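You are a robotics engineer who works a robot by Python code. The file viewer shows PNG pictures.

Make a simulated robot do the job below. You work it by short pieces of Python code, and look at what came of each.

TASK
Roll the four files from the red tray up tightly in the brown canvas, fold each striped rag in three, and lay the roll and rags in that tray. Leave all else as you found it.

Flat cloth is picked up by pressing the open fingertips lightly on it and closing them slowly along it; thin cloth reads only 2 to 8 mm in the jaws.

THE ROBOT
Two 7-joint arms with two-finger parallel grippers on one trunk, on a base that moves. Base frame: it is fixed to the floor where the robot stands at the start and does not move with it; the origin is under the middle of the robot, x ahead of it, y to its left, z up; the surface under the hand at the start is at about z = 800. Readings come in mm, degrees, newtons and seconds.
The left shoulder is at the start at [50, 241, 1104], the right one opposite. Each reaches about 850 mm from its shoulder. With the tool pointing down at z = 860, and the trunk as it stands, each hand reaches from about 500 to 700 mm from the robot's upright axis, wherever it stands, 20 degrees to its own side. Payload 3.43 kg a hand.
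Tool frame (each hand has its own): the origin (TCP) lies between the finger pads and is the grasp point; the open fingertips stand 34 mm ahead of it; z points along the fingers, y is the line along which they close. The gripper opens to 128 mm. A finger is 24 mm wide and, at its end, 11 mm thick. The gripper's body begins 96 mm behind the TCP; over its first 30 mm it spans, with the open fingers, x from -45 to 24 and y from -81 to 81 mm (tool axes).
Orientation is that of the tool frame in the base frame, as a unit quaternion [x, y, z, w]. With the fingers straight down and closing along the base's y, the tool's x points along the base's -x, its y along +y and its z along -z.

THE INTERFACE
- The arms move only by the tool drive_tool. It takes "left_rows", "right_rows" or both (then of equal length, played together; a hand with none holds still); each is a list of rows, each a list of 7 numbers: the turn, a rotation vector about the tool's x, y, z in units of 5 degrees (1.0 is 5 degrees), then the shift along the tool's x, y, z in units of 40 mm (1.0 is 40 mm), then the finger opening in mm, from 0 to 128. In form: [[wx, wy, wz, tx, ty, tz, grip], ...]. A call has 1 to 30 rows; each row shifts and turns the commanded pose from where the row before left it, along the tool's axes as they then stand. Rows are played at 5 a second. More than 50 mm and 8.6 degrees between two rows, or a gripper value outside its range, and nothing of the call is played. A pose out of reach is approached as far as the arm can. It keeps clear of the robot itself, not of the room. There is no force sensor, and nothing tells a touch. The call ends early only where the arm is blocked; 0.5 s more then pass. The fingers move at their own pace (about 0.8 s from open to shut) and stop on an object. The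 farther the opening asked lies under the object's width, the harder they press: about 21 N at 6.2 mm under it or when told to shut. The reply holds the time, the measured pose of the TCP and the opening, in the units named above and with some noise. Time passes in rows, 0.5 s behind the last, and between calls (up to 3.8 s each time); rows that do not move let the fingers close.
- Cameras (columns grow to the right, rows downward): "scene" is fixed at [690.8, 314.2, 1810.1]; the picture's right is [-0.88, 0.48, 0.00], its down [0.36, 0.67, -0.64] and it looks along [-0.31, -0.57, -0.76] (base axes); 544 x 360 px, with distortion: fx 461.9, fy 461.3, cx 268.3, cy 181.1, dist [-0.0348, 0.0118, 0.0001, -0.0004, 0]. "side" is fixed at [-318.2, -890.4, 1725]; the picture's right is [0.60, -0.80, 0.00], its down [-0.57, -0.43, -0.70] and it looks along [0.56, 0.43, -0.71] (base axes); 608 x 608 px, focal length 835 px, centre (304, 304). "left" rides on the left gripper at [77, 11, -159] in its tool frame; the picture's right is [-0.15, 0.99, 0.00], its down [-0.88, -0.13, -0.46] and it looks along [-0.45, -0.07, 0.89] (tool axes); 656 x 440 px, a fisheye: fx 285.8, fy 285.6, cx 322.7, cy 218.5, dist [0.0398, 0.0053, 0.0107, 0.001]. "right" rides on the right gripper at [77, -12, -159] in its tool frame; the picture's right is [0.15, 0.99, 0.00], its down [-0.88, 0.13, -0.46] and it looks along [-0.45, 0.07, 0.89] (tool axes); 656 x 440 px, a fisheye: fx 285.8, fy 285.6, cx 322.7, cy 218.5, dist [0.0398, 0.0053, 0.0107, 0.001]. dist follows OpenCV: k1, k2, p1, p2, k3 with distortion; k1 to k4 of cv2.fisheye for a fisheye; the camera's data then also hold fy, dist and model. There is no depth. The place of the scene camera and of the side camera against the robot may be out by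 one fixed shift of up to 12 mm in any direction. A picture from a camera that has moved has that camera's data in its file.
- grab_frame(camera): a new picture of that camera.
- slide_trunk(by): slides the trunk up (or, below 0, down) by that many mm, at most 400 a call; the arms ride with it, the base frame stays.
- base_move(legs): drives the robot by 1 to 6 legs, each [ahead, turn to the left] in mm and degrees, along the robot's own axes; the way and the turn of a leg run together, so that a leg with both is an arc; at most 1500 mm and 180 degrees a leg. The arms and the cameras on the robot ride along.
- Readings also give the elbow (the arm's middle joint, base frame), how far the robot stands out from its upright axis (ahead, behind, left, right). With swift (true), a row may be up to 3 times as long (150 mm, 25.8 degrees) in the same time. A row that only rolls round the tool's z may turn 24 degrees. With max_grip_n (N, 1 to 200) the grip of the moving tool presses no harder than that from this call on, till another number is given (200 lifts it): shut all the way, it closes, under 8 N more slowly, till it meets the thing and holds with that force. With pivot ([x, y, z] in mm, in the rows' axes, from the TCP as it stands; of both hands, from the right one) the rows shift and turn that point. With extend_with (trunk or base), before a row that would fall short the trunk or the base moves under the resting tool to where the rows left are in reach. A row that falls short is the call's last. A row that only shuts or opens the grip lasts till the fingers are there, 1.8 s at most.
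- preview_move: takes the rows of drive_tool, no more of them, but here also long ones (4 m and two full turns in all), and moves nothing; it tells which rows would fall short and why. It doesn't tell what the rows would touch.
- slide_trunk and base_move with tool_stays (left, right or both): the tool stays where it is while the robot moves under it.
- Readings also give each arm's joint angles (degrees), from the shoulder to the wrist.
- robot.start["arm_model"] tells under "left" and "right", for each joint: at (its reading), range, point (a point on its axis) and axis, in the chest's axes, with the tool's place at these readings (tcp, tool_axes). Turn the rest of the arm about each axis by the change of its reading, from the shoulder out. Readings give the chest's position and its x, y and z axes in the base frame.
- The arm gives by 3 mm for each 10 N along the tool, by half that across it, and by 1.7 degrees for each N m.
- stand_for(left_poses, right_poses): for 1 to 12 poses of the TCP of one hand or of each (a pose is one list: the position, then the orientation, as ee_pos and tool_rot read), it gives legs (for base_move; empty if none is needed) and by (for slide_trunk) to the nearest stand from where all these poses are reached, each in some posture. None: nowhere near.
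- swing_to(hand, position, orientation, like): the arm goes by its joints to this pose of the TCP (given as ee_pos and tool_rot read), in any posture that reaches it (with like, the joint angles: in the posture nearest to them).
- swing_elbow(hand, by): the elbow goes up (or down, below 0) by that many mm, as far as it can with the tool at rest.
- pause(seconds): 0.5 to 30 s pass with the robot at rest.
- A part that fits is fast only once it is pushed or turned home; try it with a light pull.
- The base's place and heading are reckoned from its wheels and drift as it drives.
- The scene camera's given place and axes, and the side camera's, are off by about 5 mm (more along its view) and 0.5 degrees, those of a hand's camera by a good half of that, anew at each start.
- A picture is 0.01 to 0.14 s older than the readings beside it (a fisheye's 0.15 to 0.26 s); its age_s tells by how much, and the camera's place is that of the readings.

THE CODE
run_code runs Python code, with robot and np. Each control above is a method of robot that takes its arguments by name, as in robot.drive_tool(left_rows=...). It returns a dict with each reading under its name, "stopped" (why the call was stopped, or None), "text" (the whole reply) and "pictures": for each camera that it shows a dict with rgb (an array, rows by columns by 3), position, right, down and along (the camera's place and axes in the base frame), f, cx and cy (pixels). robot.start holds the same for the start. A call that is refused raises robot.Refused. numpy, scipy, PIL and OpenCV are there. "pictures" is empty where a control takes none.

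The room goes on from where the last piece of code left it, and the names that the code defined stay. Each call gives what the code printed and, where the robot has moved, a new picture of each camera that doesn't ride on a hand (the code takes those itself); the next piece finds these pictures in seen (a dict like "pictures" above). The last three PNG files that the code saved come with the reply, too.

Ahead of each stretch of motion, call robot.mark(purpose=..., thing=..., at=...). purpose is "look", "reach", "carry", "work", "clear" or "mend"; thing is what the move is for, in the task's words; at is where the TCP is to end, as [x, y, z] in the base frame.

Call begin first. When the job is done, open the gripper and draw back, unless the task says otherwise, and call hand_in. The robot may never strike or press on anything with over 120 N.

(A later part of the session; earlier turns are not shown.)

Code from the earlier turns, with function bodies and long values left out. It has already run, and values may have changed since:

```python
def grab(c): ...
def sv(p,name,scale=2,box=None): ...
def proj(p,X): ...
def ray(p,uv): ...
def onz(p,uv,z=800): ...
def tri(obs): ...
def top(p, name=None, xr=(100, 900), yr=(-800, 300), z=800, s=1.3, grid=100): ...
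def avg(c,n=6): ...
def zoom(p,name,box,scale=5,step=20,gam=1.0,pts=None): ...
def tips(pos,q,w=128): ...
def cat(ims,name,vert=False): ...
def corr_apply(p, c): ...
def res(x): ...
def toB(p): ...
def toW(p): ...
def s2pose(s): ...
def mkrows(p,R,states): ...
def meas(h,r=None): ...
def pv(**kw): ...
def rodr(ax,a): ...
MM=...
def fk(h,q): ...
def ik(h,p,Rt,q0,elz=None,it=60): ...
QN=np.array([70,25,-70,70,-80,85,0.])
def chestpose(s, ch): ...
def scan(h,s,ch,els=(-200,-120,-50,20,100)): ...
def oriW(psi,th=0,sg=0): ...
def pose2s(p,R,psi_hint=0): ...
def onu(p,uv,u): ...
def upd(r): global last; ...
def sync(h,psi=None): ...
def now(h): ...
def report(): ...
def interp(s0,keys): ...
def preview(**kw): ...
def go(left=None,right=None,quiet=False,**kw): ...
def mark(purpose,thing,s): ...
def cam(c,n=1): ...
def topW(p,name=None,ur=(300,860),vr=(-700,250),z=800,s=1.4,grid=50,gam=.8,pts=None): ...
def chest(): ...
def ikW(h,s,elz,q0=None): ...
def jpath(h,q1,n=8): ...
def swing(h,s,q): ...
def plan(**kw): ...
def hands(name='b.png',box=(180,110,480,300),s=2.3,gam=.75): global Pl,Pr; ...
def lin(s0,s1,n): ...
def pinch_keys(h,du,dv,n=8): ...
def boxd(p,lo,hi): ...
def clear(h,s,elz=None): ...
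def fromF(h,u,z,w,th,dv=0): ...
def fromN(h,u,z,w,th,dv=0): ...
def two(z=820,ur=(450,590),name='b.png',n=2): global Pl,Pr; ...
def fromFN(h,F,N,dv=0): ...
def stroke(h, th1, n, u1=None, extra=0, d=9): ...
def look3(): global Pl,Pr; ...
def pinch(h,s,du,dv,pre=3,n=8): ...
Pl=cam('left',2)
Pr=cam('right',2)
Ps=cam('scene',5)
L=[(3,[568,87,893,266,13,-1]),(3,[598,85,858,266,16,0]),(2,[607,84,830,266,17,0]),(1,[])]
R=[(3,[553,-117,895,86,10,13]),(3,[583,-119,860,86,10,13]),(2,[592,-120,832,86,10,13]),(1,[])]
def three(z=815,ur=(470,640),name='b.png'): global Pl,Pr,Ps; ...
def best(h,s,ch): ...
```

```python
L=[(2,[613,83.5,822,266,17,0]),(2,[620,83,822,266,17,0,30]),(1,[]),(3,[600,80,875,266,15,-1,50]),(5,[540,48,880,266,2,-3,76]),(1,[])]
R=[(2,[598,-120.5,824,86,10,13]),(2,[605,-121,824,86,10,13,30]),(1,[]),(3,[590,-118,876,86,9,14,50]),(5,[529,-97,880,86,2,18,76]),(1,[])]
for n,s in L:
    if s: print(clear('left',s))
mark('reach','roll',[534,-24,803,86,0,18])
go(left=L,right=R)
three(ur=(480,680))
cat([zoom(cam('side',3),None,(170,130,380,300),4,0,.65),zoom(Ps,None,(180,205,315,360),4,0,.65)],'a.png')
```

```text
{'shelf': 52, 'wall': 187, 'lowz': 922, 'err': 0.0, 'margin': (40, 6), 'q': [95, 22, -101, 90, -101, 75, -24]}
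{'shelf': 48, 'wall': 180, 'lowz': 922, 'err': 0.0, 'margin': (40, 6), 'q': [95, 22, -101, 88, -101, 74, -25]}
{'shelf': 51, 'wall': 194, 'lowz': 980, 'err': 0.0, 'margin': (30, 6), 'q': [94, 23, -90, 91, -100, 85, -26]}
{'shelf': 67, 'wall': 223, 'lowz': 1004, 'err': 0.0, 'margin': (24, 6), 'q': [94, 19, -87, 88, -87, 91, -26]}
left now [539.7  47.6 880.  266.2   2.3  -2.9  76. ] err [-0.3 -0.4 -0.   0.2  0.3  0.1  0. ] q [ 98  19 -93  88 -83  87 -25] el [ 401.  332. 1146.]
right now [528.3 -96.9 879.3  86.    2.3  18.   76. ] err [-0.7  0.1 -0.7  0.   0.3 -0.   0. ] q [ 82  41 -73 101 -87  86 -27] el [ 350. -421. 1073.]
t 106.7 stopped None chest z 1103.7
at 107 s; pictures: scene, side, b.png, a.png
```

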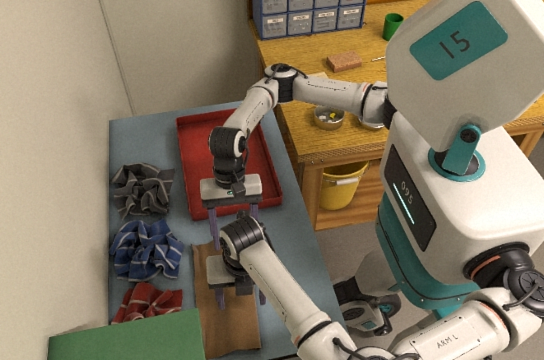

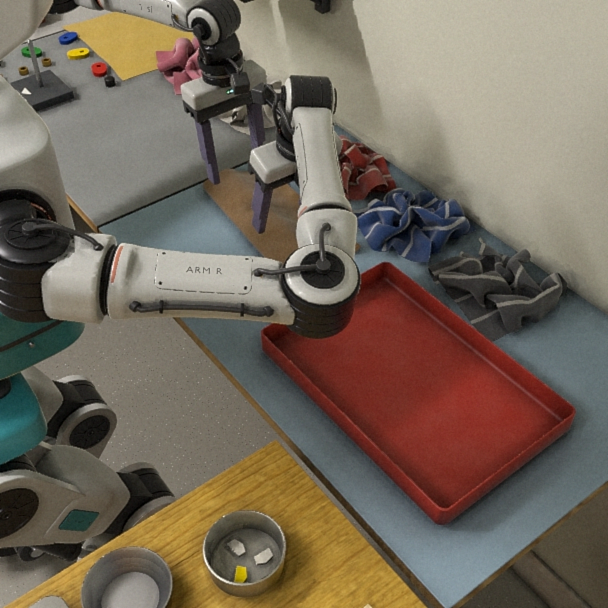

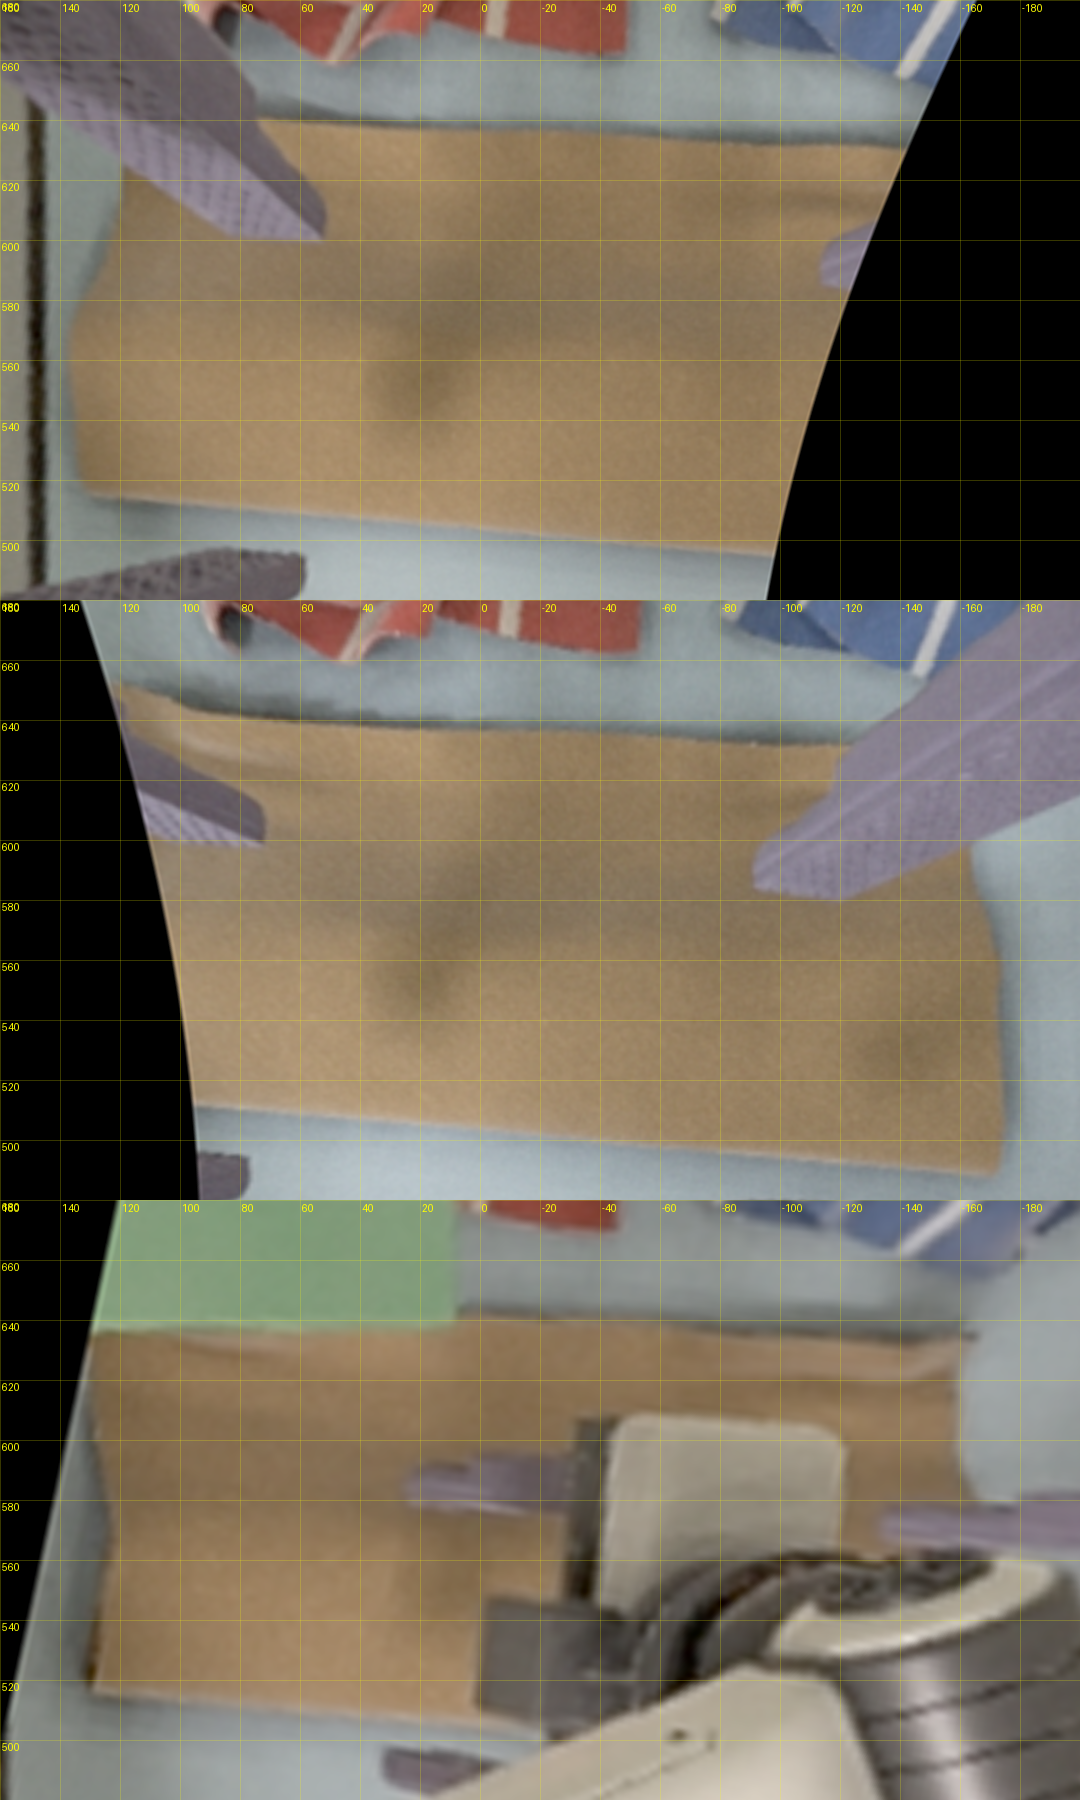

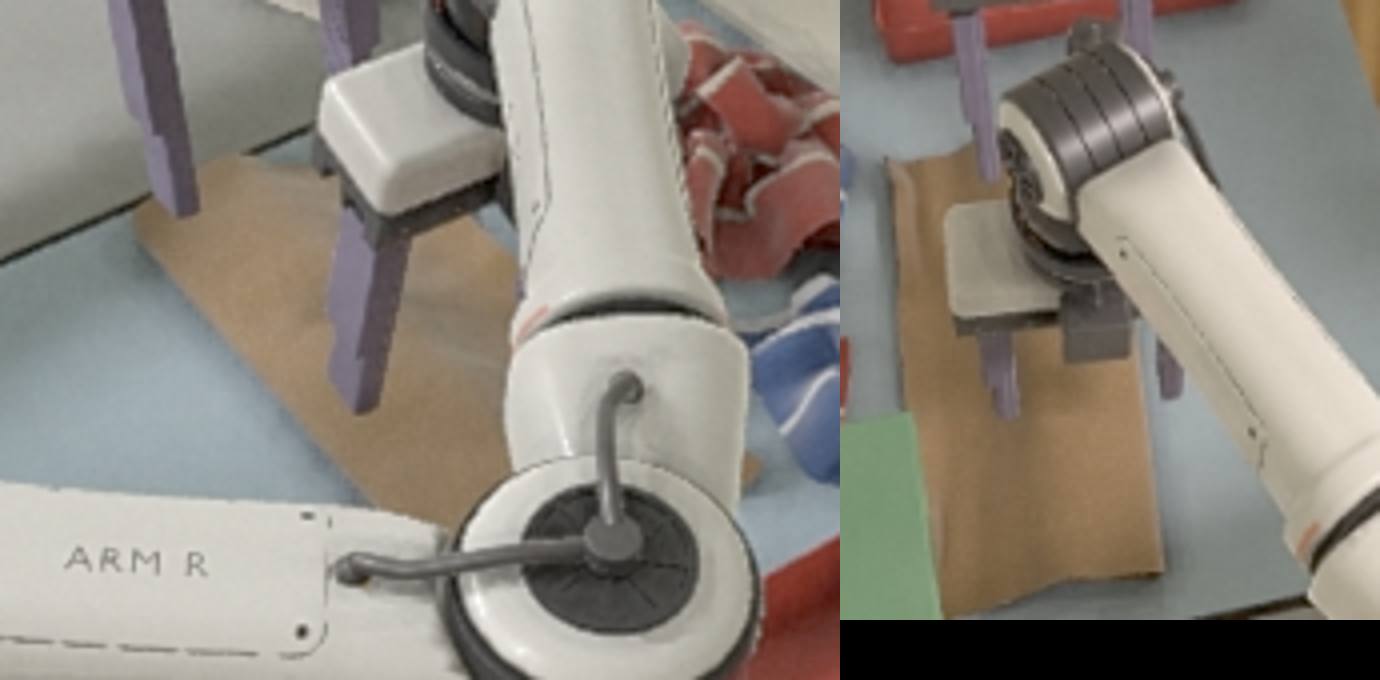

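```python
L=[(4,[538,47,835,266,0,-3,72]),(3,[538,47,803,266,0,-3,72]),(1,[]),(9,[536,47,803,266,0,-3,22]),(4,[])]
R=[(4,[526,-96,837,86,0,18,72]),(3,[526,-96,806.5,86,0,18,72]),(1,[]),(9,[524,-96,806.5,86,0,18,22]),(4,[])]
go(left=L,right=R,max_grip_n=9)
three(ur=(480,660))
cat([zoom(cam('side',3),None,(170,130,380,300),4,0,.65),zoom(Ps,None,(180,205,315,360),4,0,.65)],'a.png')
```

```text
left now [535.   46.6 803.4 265.6  -0.3  -3.   35.2] err [-1.  -0.4  0.4 -0.4 -0.3 -0.  13.2] q [ 91  19 -97  86 -88  81 -27] el [ 405.  329. 1105.]
right now [523.8 -95.7 806.7  85.8   0.4  17.8  34.2] err [-0.2  0.3  0.2 -0.2  0.4 -0.2 12.2] q [ 74  40 -76 100 -92  80 -29] el [ 344. -419. 1041.]
t 113.5 stopped None chest z 1103.7
at 116 s; pictures: scene, side, b.png, a.png
```

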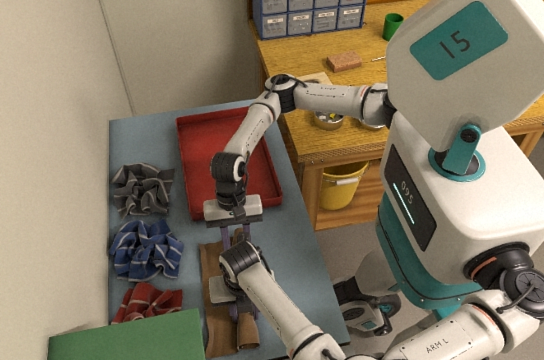

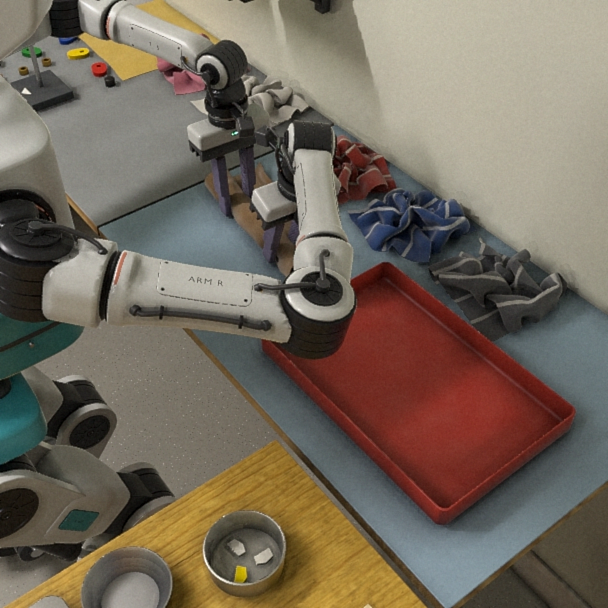

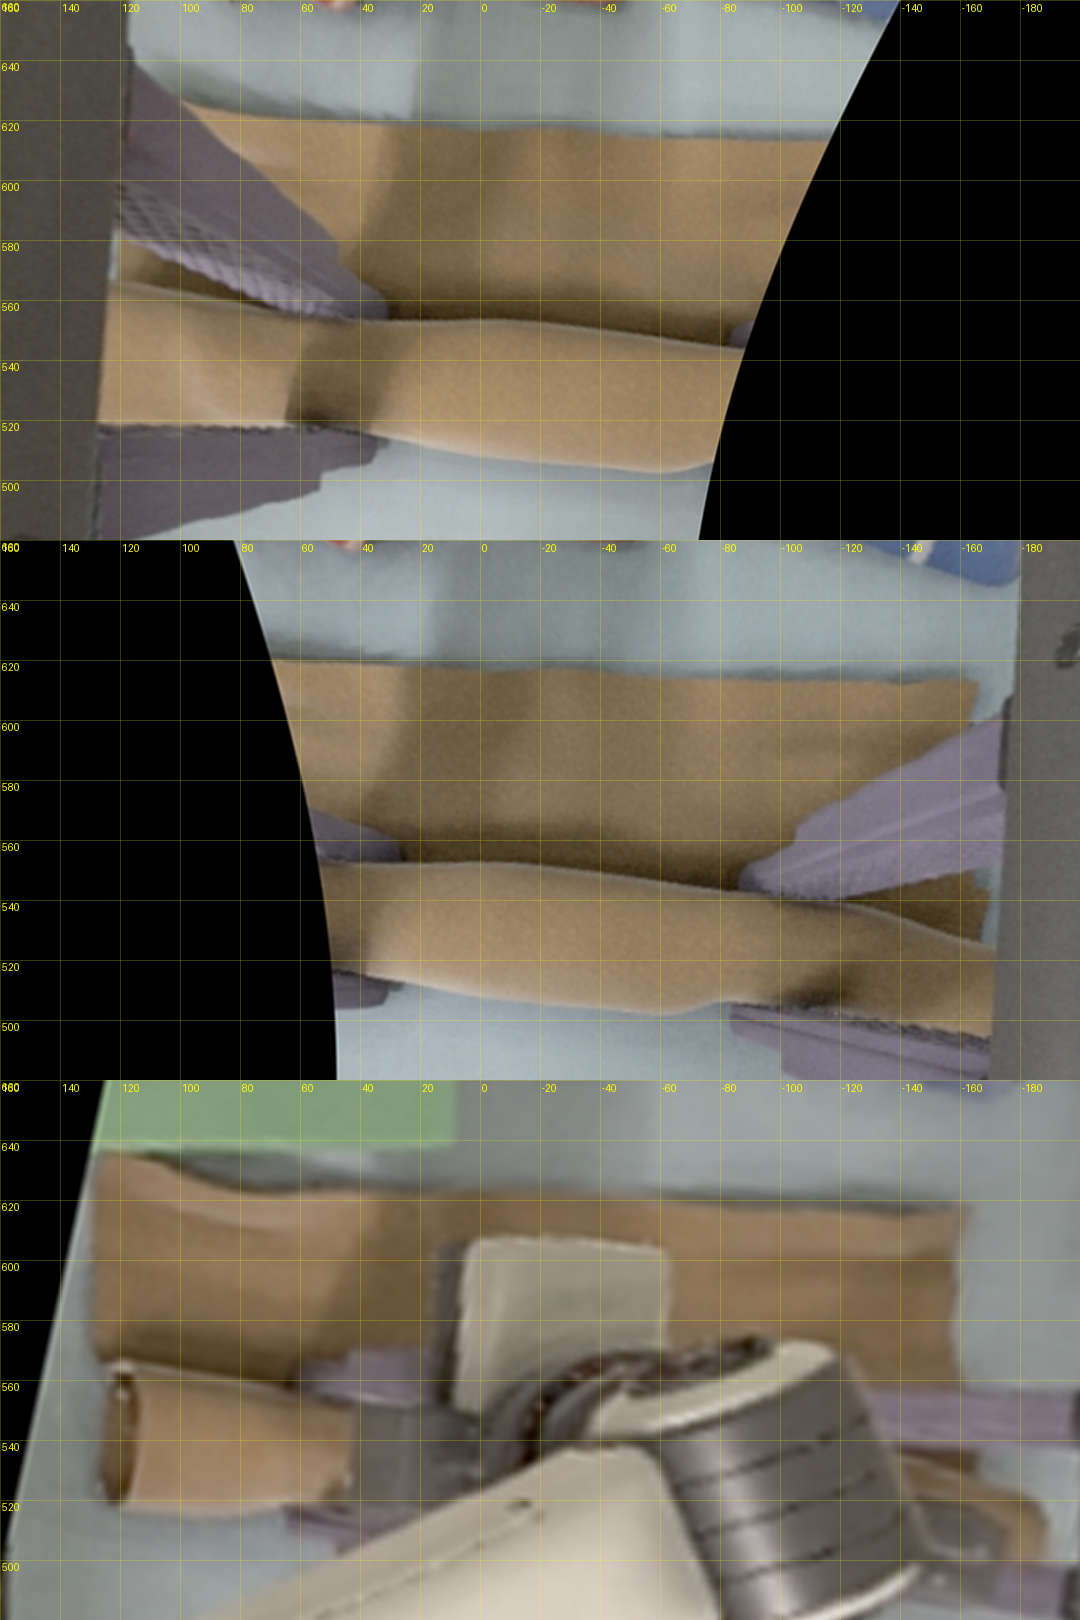

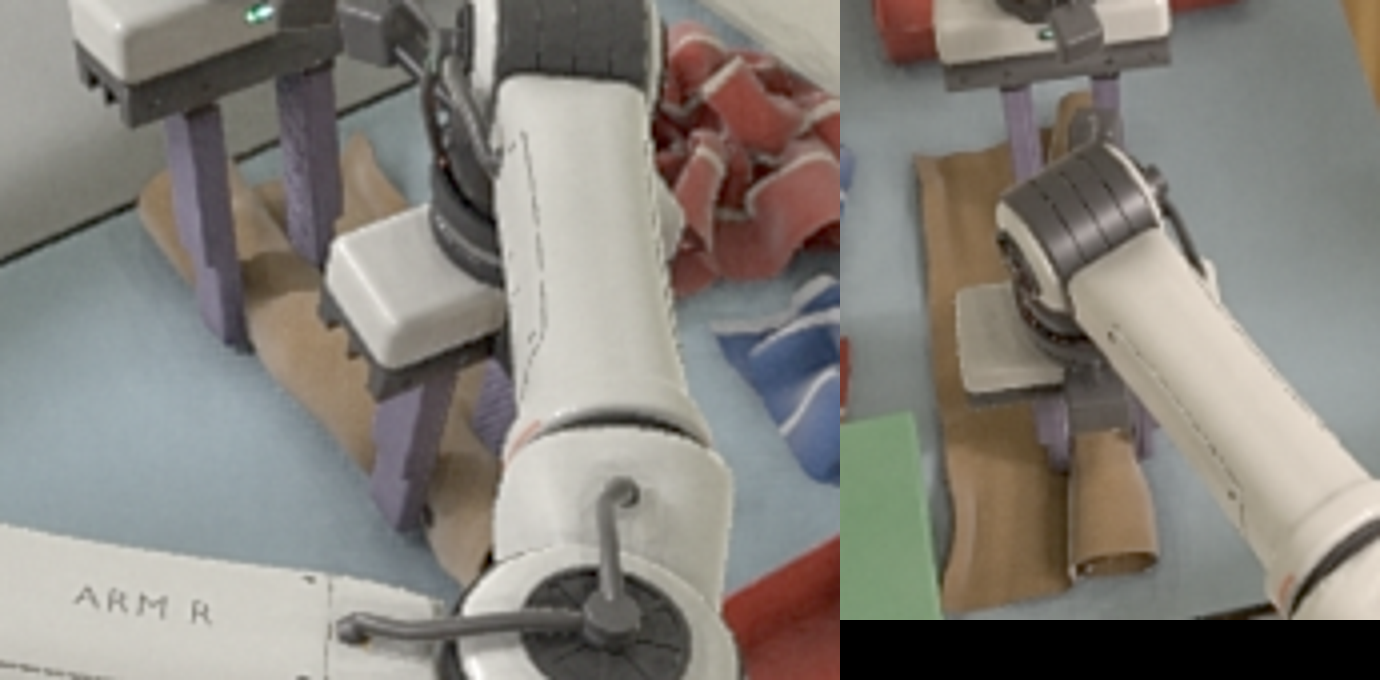

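```python
L=[(3,[536,47,818,266,8,-3,10]),(4,[534,47,860,266,20,-3,10]),(5,[528,47,915,266,26,-3,10]),(1,[])]
R=[(3,[524,-96,821.5,86,8,18,10]),(4,[522,-96,863.5,86,20,18,10]),(5,[516,-96,918.5,86,26,18,10]),(1,[])]
mark('carry','roll',[595,-402,825,90,45,0])
go(left=L,right=R,max_grip_n=11)
look3()
```

```text
left now [528.2  46.5 914.5 265.9  25.9  -2.9  17.2] err [ 0.2 -0.5 -0.5 -0.1 -0.1  0.1  7.2] q [ 105   24  -95  115 -103   82   -3] el [ 386.  359. 1177.]
right now [515.4 -95.7 917.6  85.9  25.9  17.9  21.4] err [-0.6  0.3 -0.9 -0.1 -0.1 -0.1 11.4] q [  82   50  -71  127 -107   79  -14] el [ 317. -458. 1078.]
t 119.6 stopped None chest z 1103.8
at 120 s; pictures: scene, side, b.png, a.png
```

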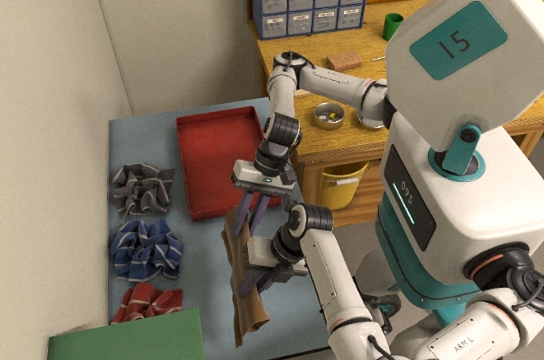

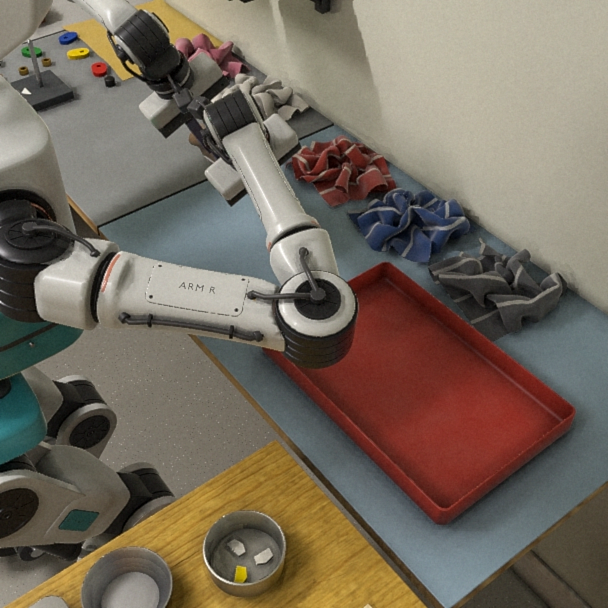

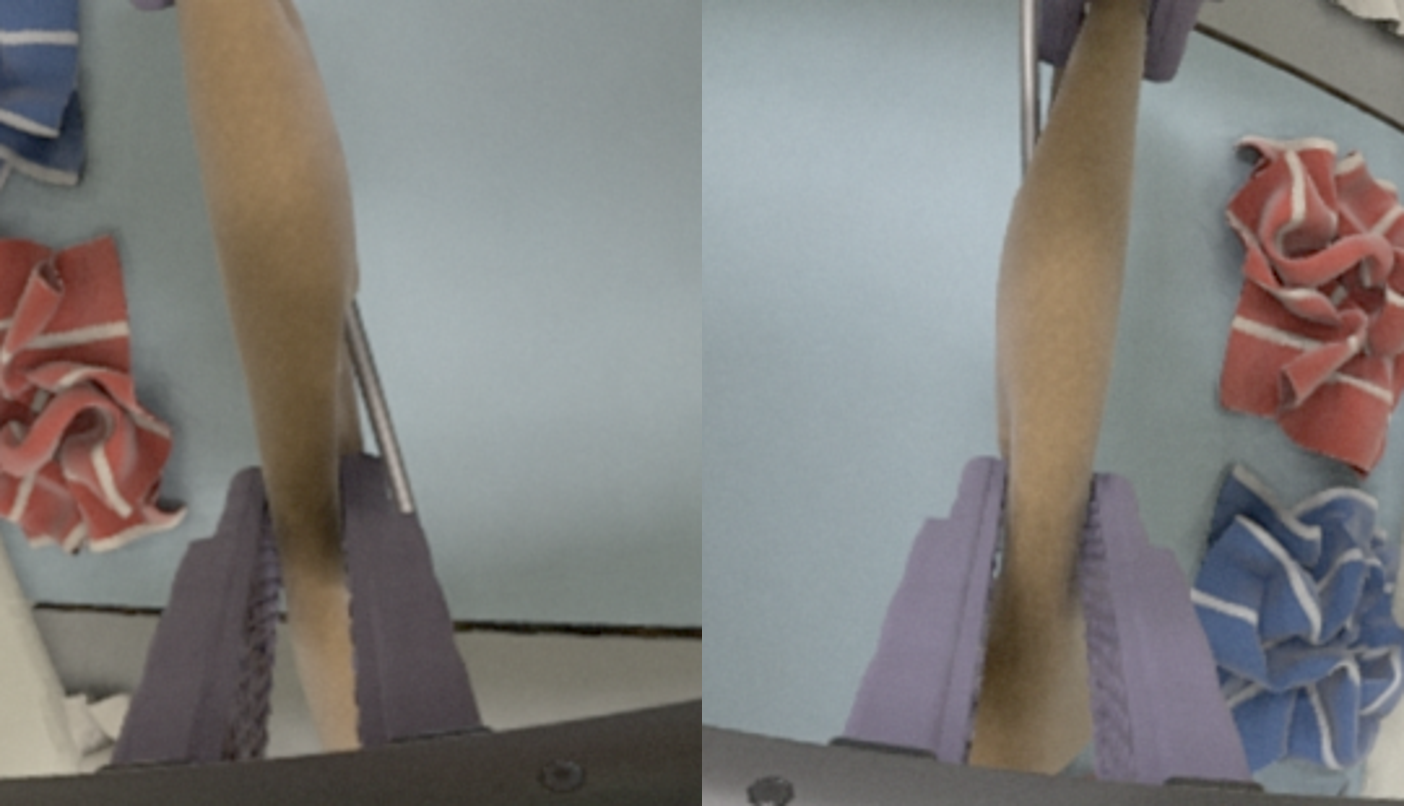

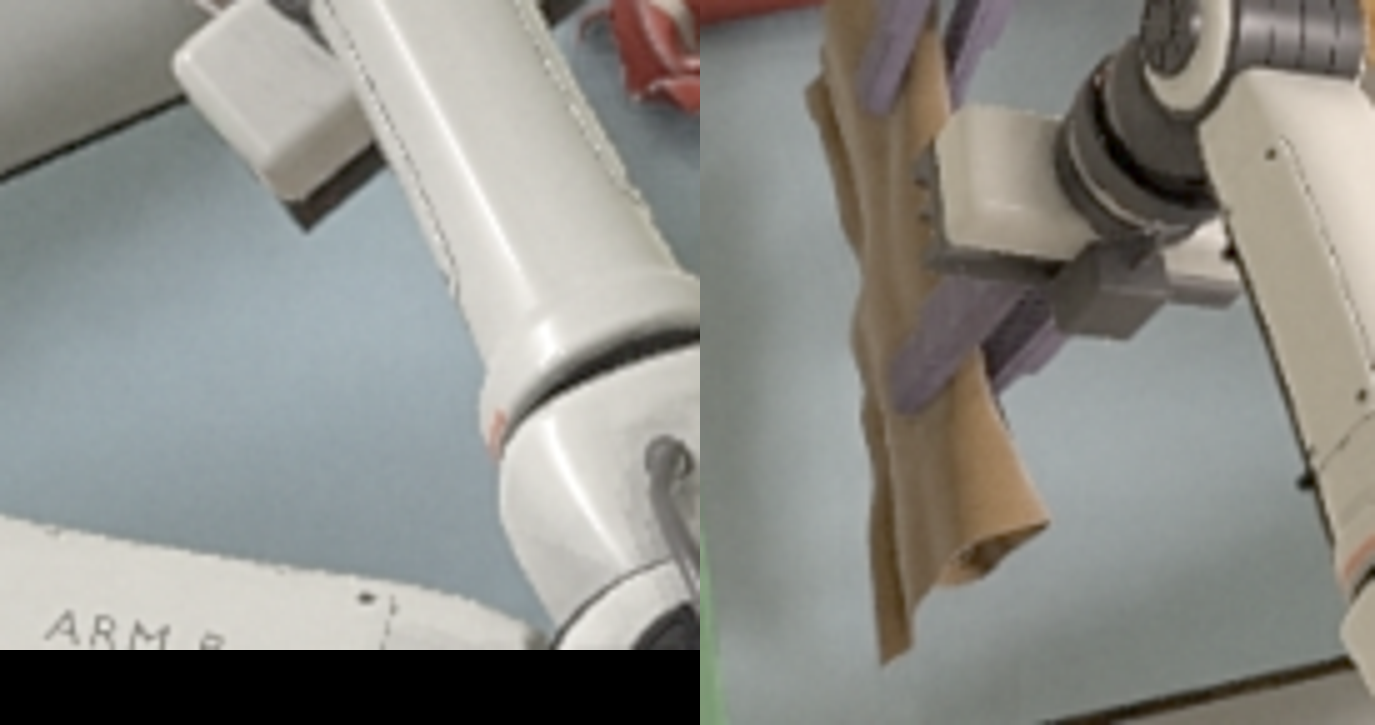

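```python
Pl=cam('left',8);Pr=cam('right',8);Ps=cam('scene',8);Pd=cam('side',6)
cat([zoom(Pl,None,(260,60,400,260),5,0,.55),zoom(Pr,None,(270,0,400,200),5,0,.55)],'b.png')
cat([topW(p,None,ur=(470,580),vr=(-200,160),z=910,s=3.6,grid=20,gam=.55) for p in(Pl,Pr,Ps)],'a.png',True)
zoom(Ps,'c.png',(210,200,300,355),8,0,.55)
print(toW(Pl['position']),toW(Pr['position']))
```

```text
[ 425.573  -16.979 1082.007] [ 421.939  -80.8   1100.375]
at 120 s; pictures: b.png, a.png, c.png
```

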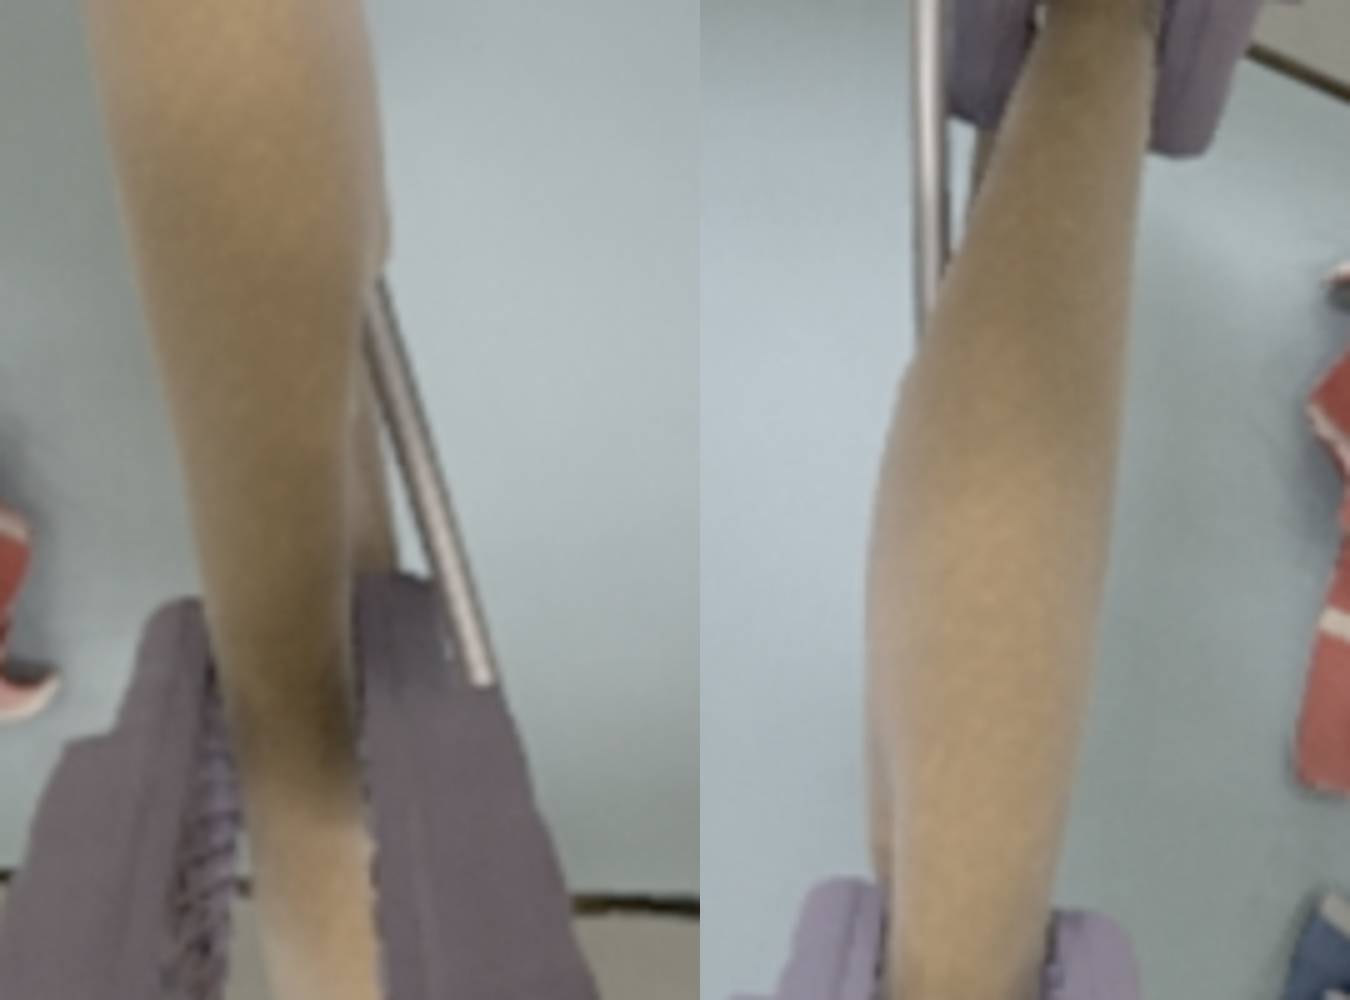

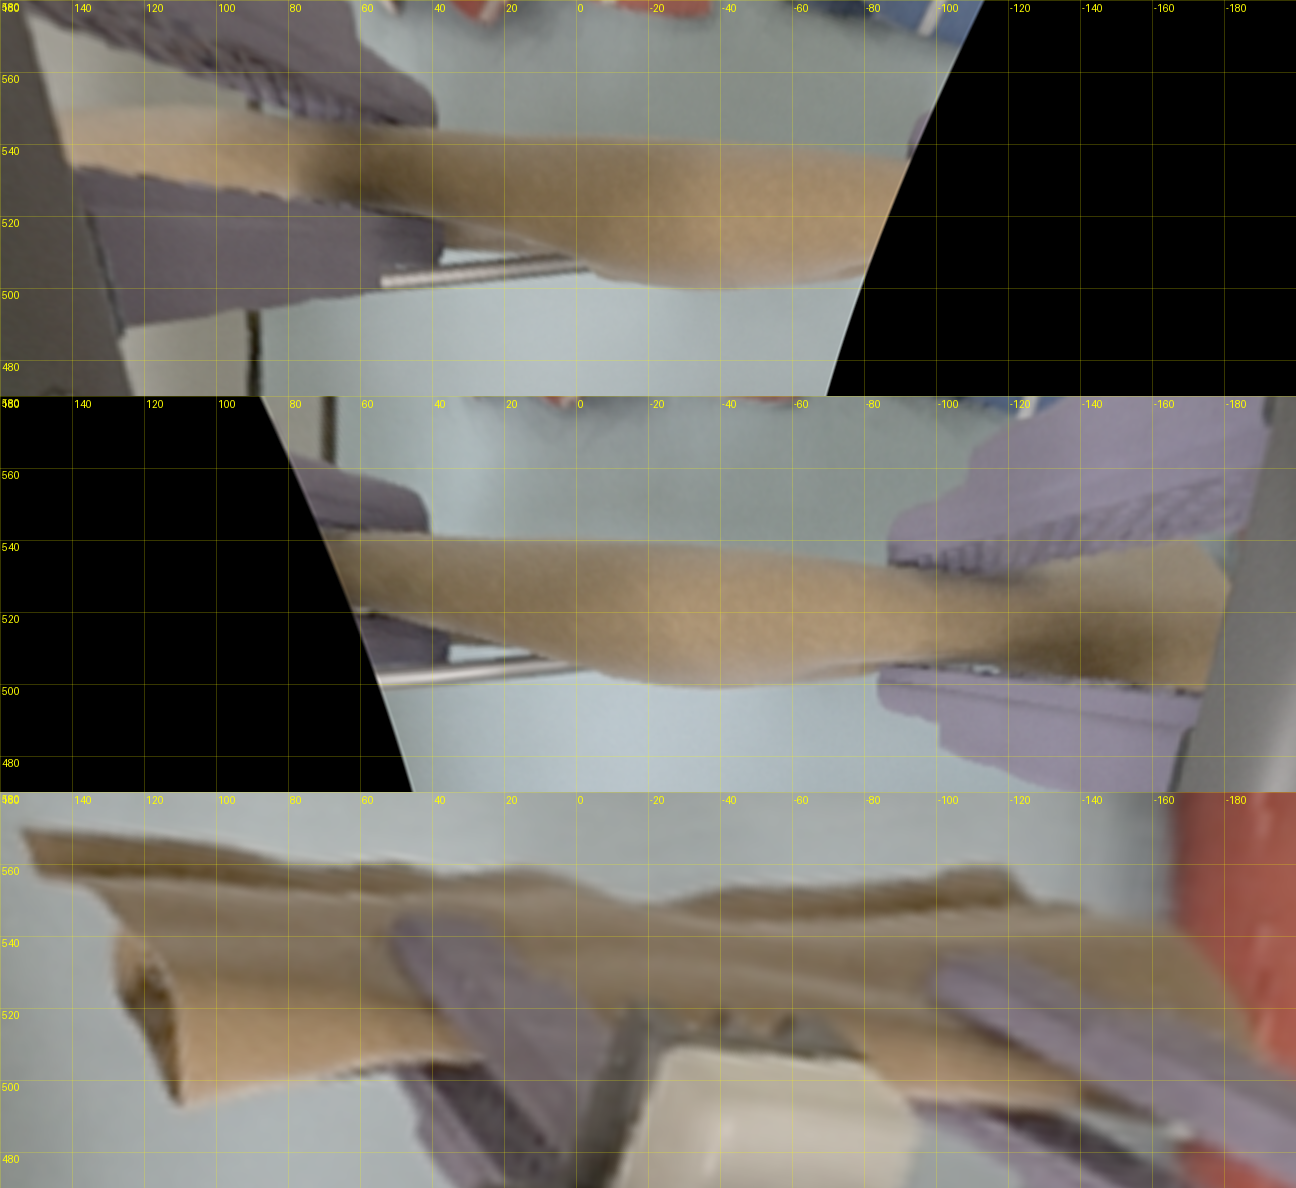

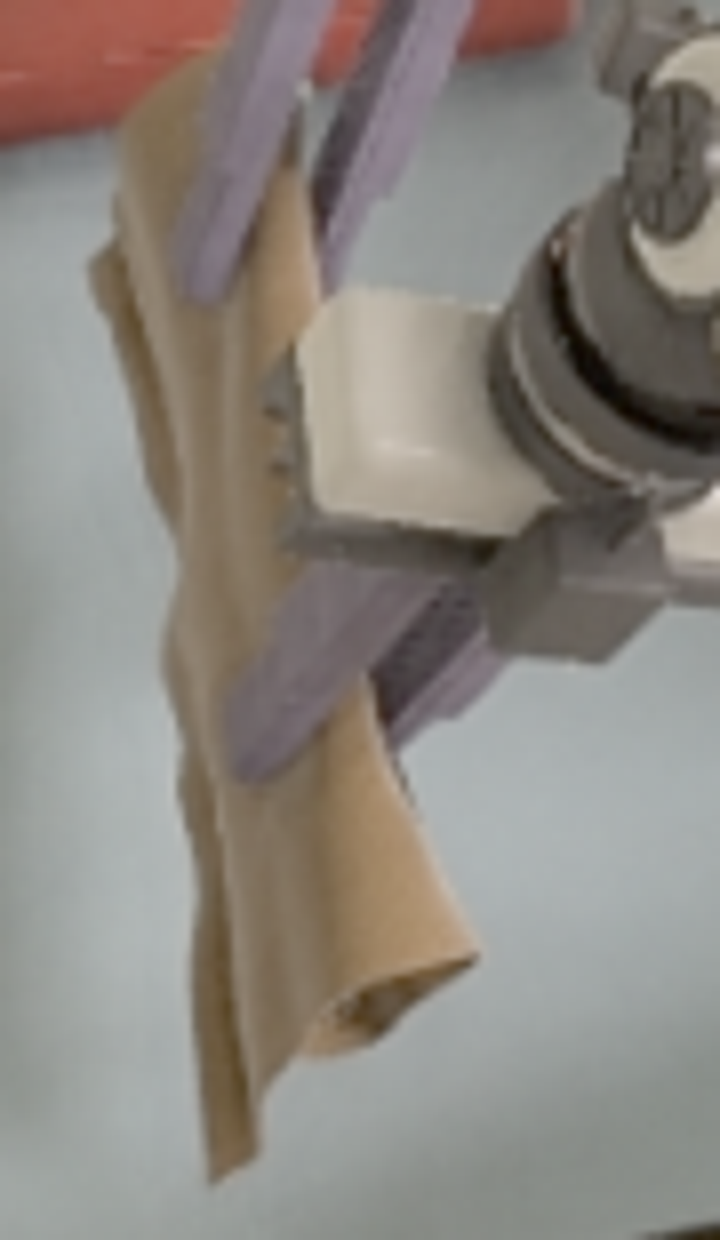

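```python
cat([zoom(Pl,None,(315,100,375,220),9,10,.55),zoom(Pr,None,(295,0,355,120),9,10,.55)],'b.png')
sv(Pl,'a.png',2)
for r_ in (125,140,160,170,190): print(r_,Pl['rgb'][r_,328:364,1].round().astype(int))
zoom(Pd,'c.png',(150,80,330,260),7,0,.55)
```

```text
125 [ 53  56  59  61  52  46  65  83  82  68  56  82 134 150 152 151 150 150 151 151 151 152 152 153 151 152 153 153 153 153 152 152 152 152 152 152]
140 [ 58  67  76  68  63  64  66  57  40  36  50  73  93  84  65  65 102 141 151 152 151 151 151 151 151 152 152 152 151 151 150 150 150 152 151 151]
160 [ 54  61  62  61  59  56  50  47  52  67  97 136 134  92  48  46  77 112 124 109  78  74 117 144 149 148 148 147 148 148 148 147 146 146 146 146]
170 [ 43  46  41  36  34  34  34  35  35  33  36  63 116 144 149 139  92  51  50  80 117 137 118  87  84 116 137 142 140 140 141 141 140 139 140 139]
190 [ 33  39  28  19  19  24  24  26  25  24  26  27  28  30  30  31  31  32  34  34  43  63  59  47  62 103 140 142 114  81  90 116 128 129 128 129]
at 120 s; pictures: b.png, a.png, c.png
```

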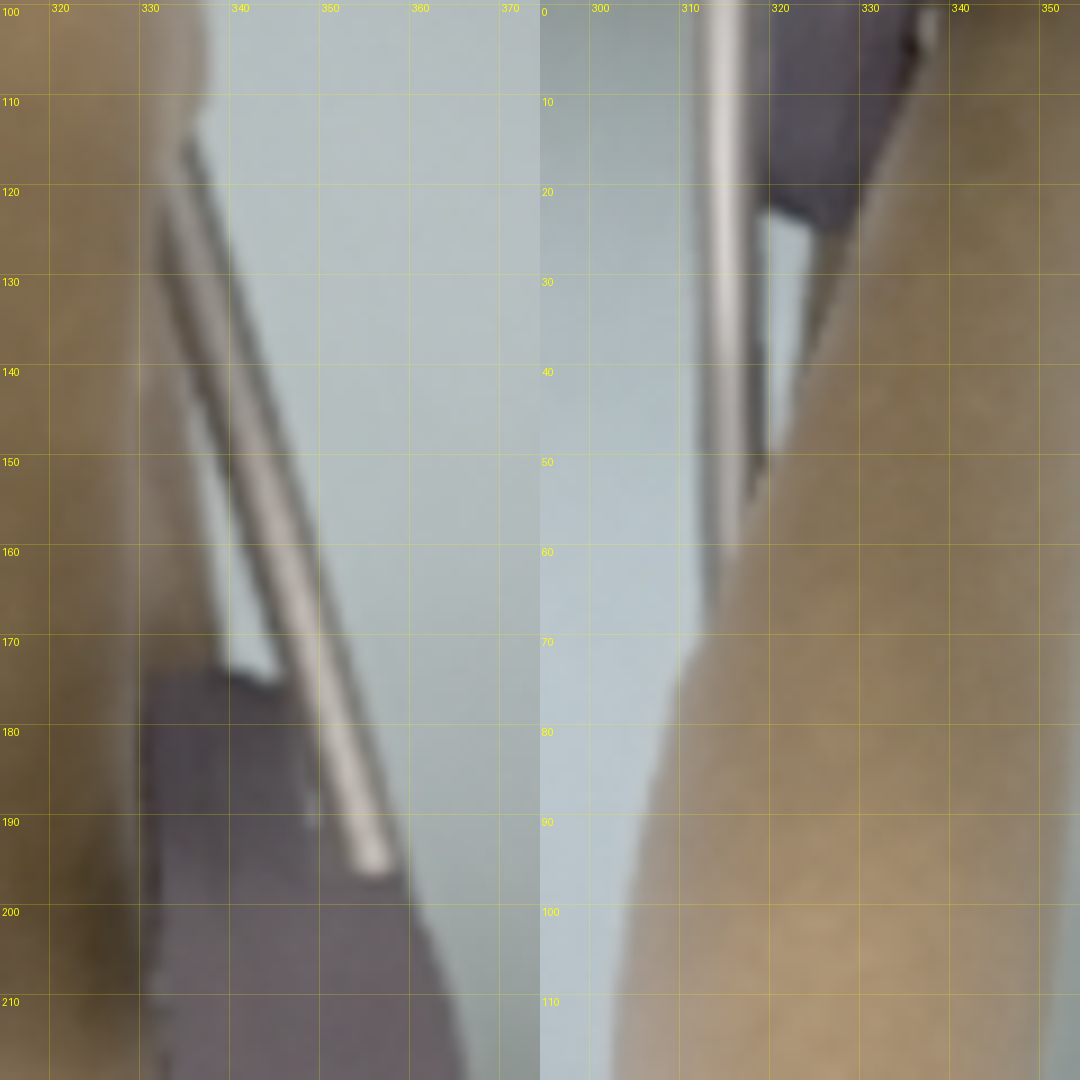

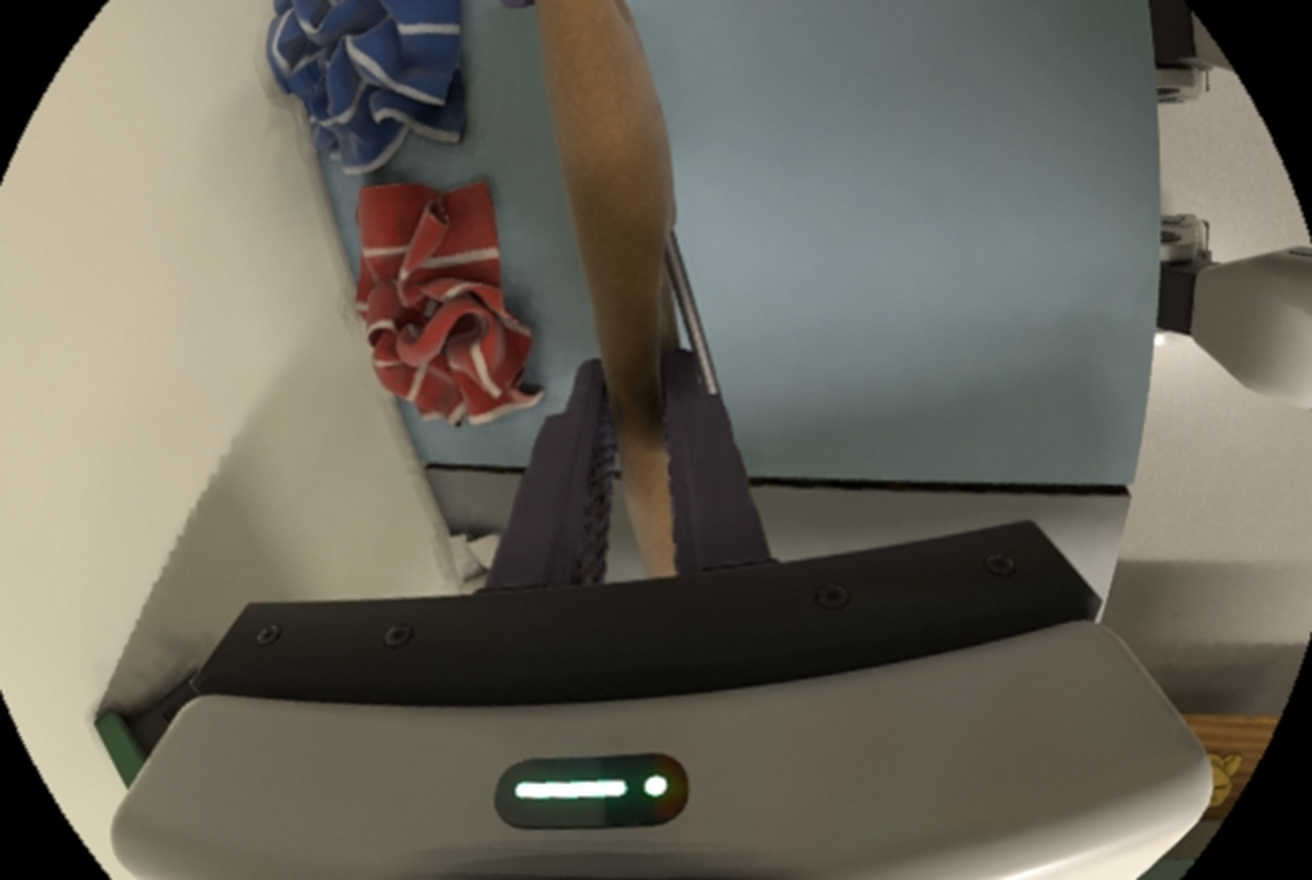

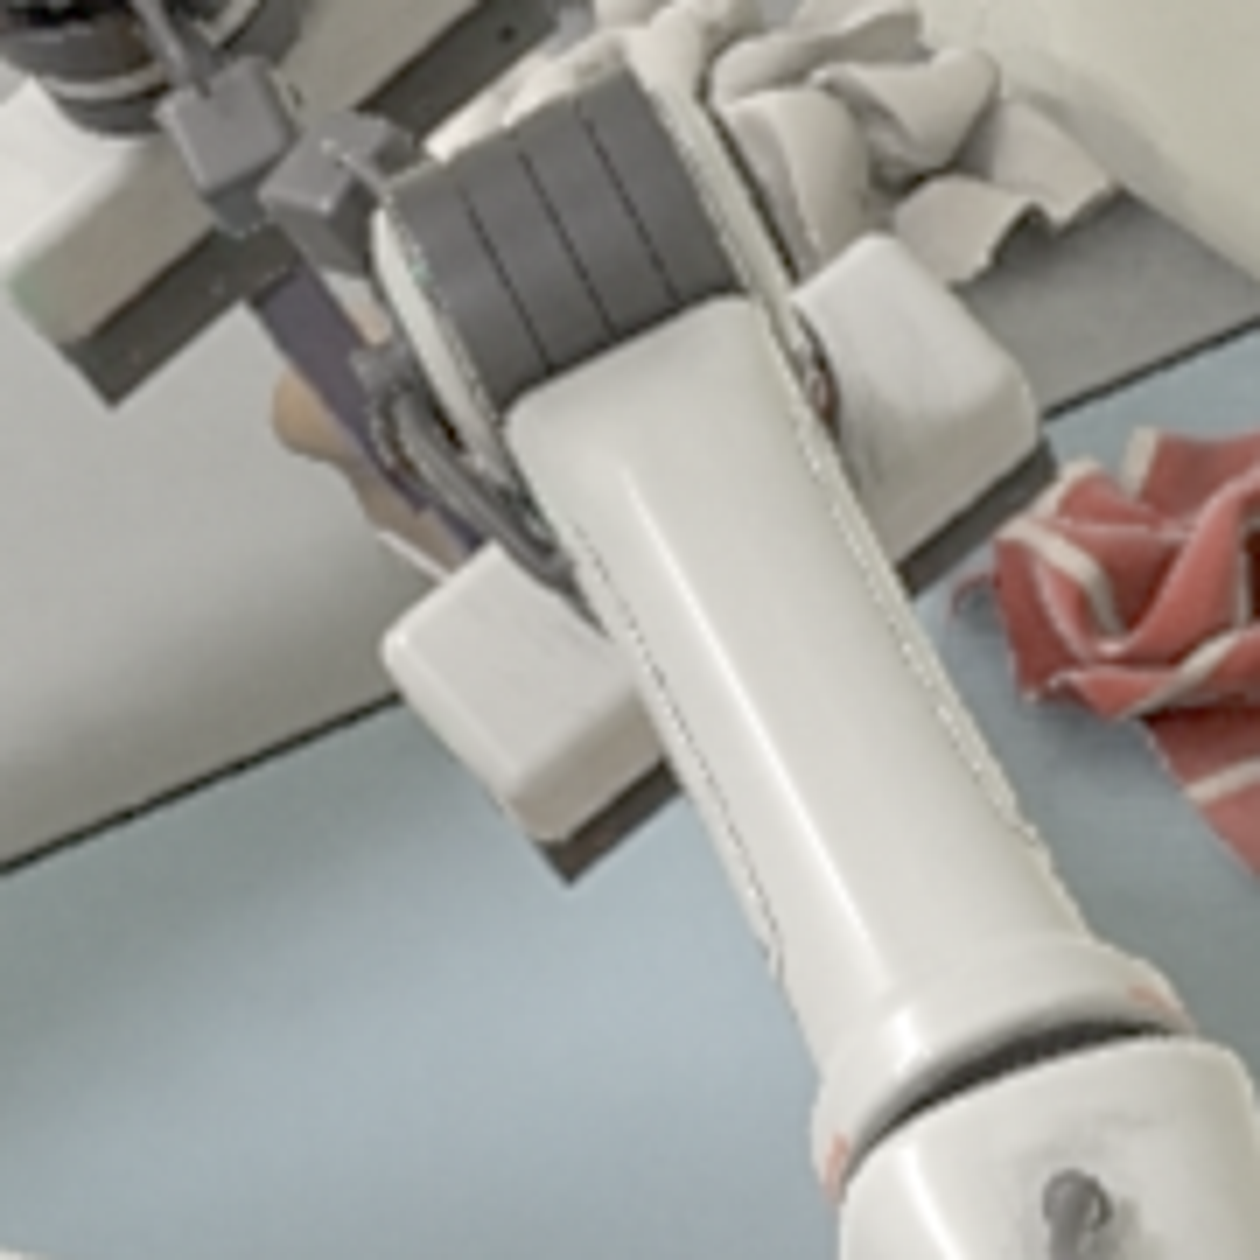

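```python
def pair(u,z,th,g=None,dv=0):
    return [u+6,47+dv,z,266,th,-3,g],[u-6,-96+dv,z+3.5,86,th,18,g]
W_=[(4,pair(478,872,20)),(3,pair(498,852,22)),(3,pair(528,836,29)),(3,pair(542,823,36))]
L=[(n,p[0]) for n,p in W_]+[(1,[])];R=[(n,p[1]) for n,p in W_]+[(1,[])]
mark('mend','roll, lay it on its tail',R[3][1][:6])
go(left=L,right=R)
look3()
```

```text
left now [548.4  46.1 824.7 266.5  36.5  -2.9  17.6] err [ 0.4 -0.9  1.7  0.5  0.5  0.1  7.6] q [  95   22 -108  118 -131   78   11] el [ 398.  348. 1125.]
right now [534.1 -95.6 827.4  86.3  36.   18.1  20.8] err [-1.9  0.4  0.9  0.3  0.   0.1 10.8] q [  67   52  -80  130 -137   66  -10] el [ 294. -466. 1028.]
t 122.6 stopped None chest z 1104.1
at 123 s; pictures: scene, side, b.png, a.png
```

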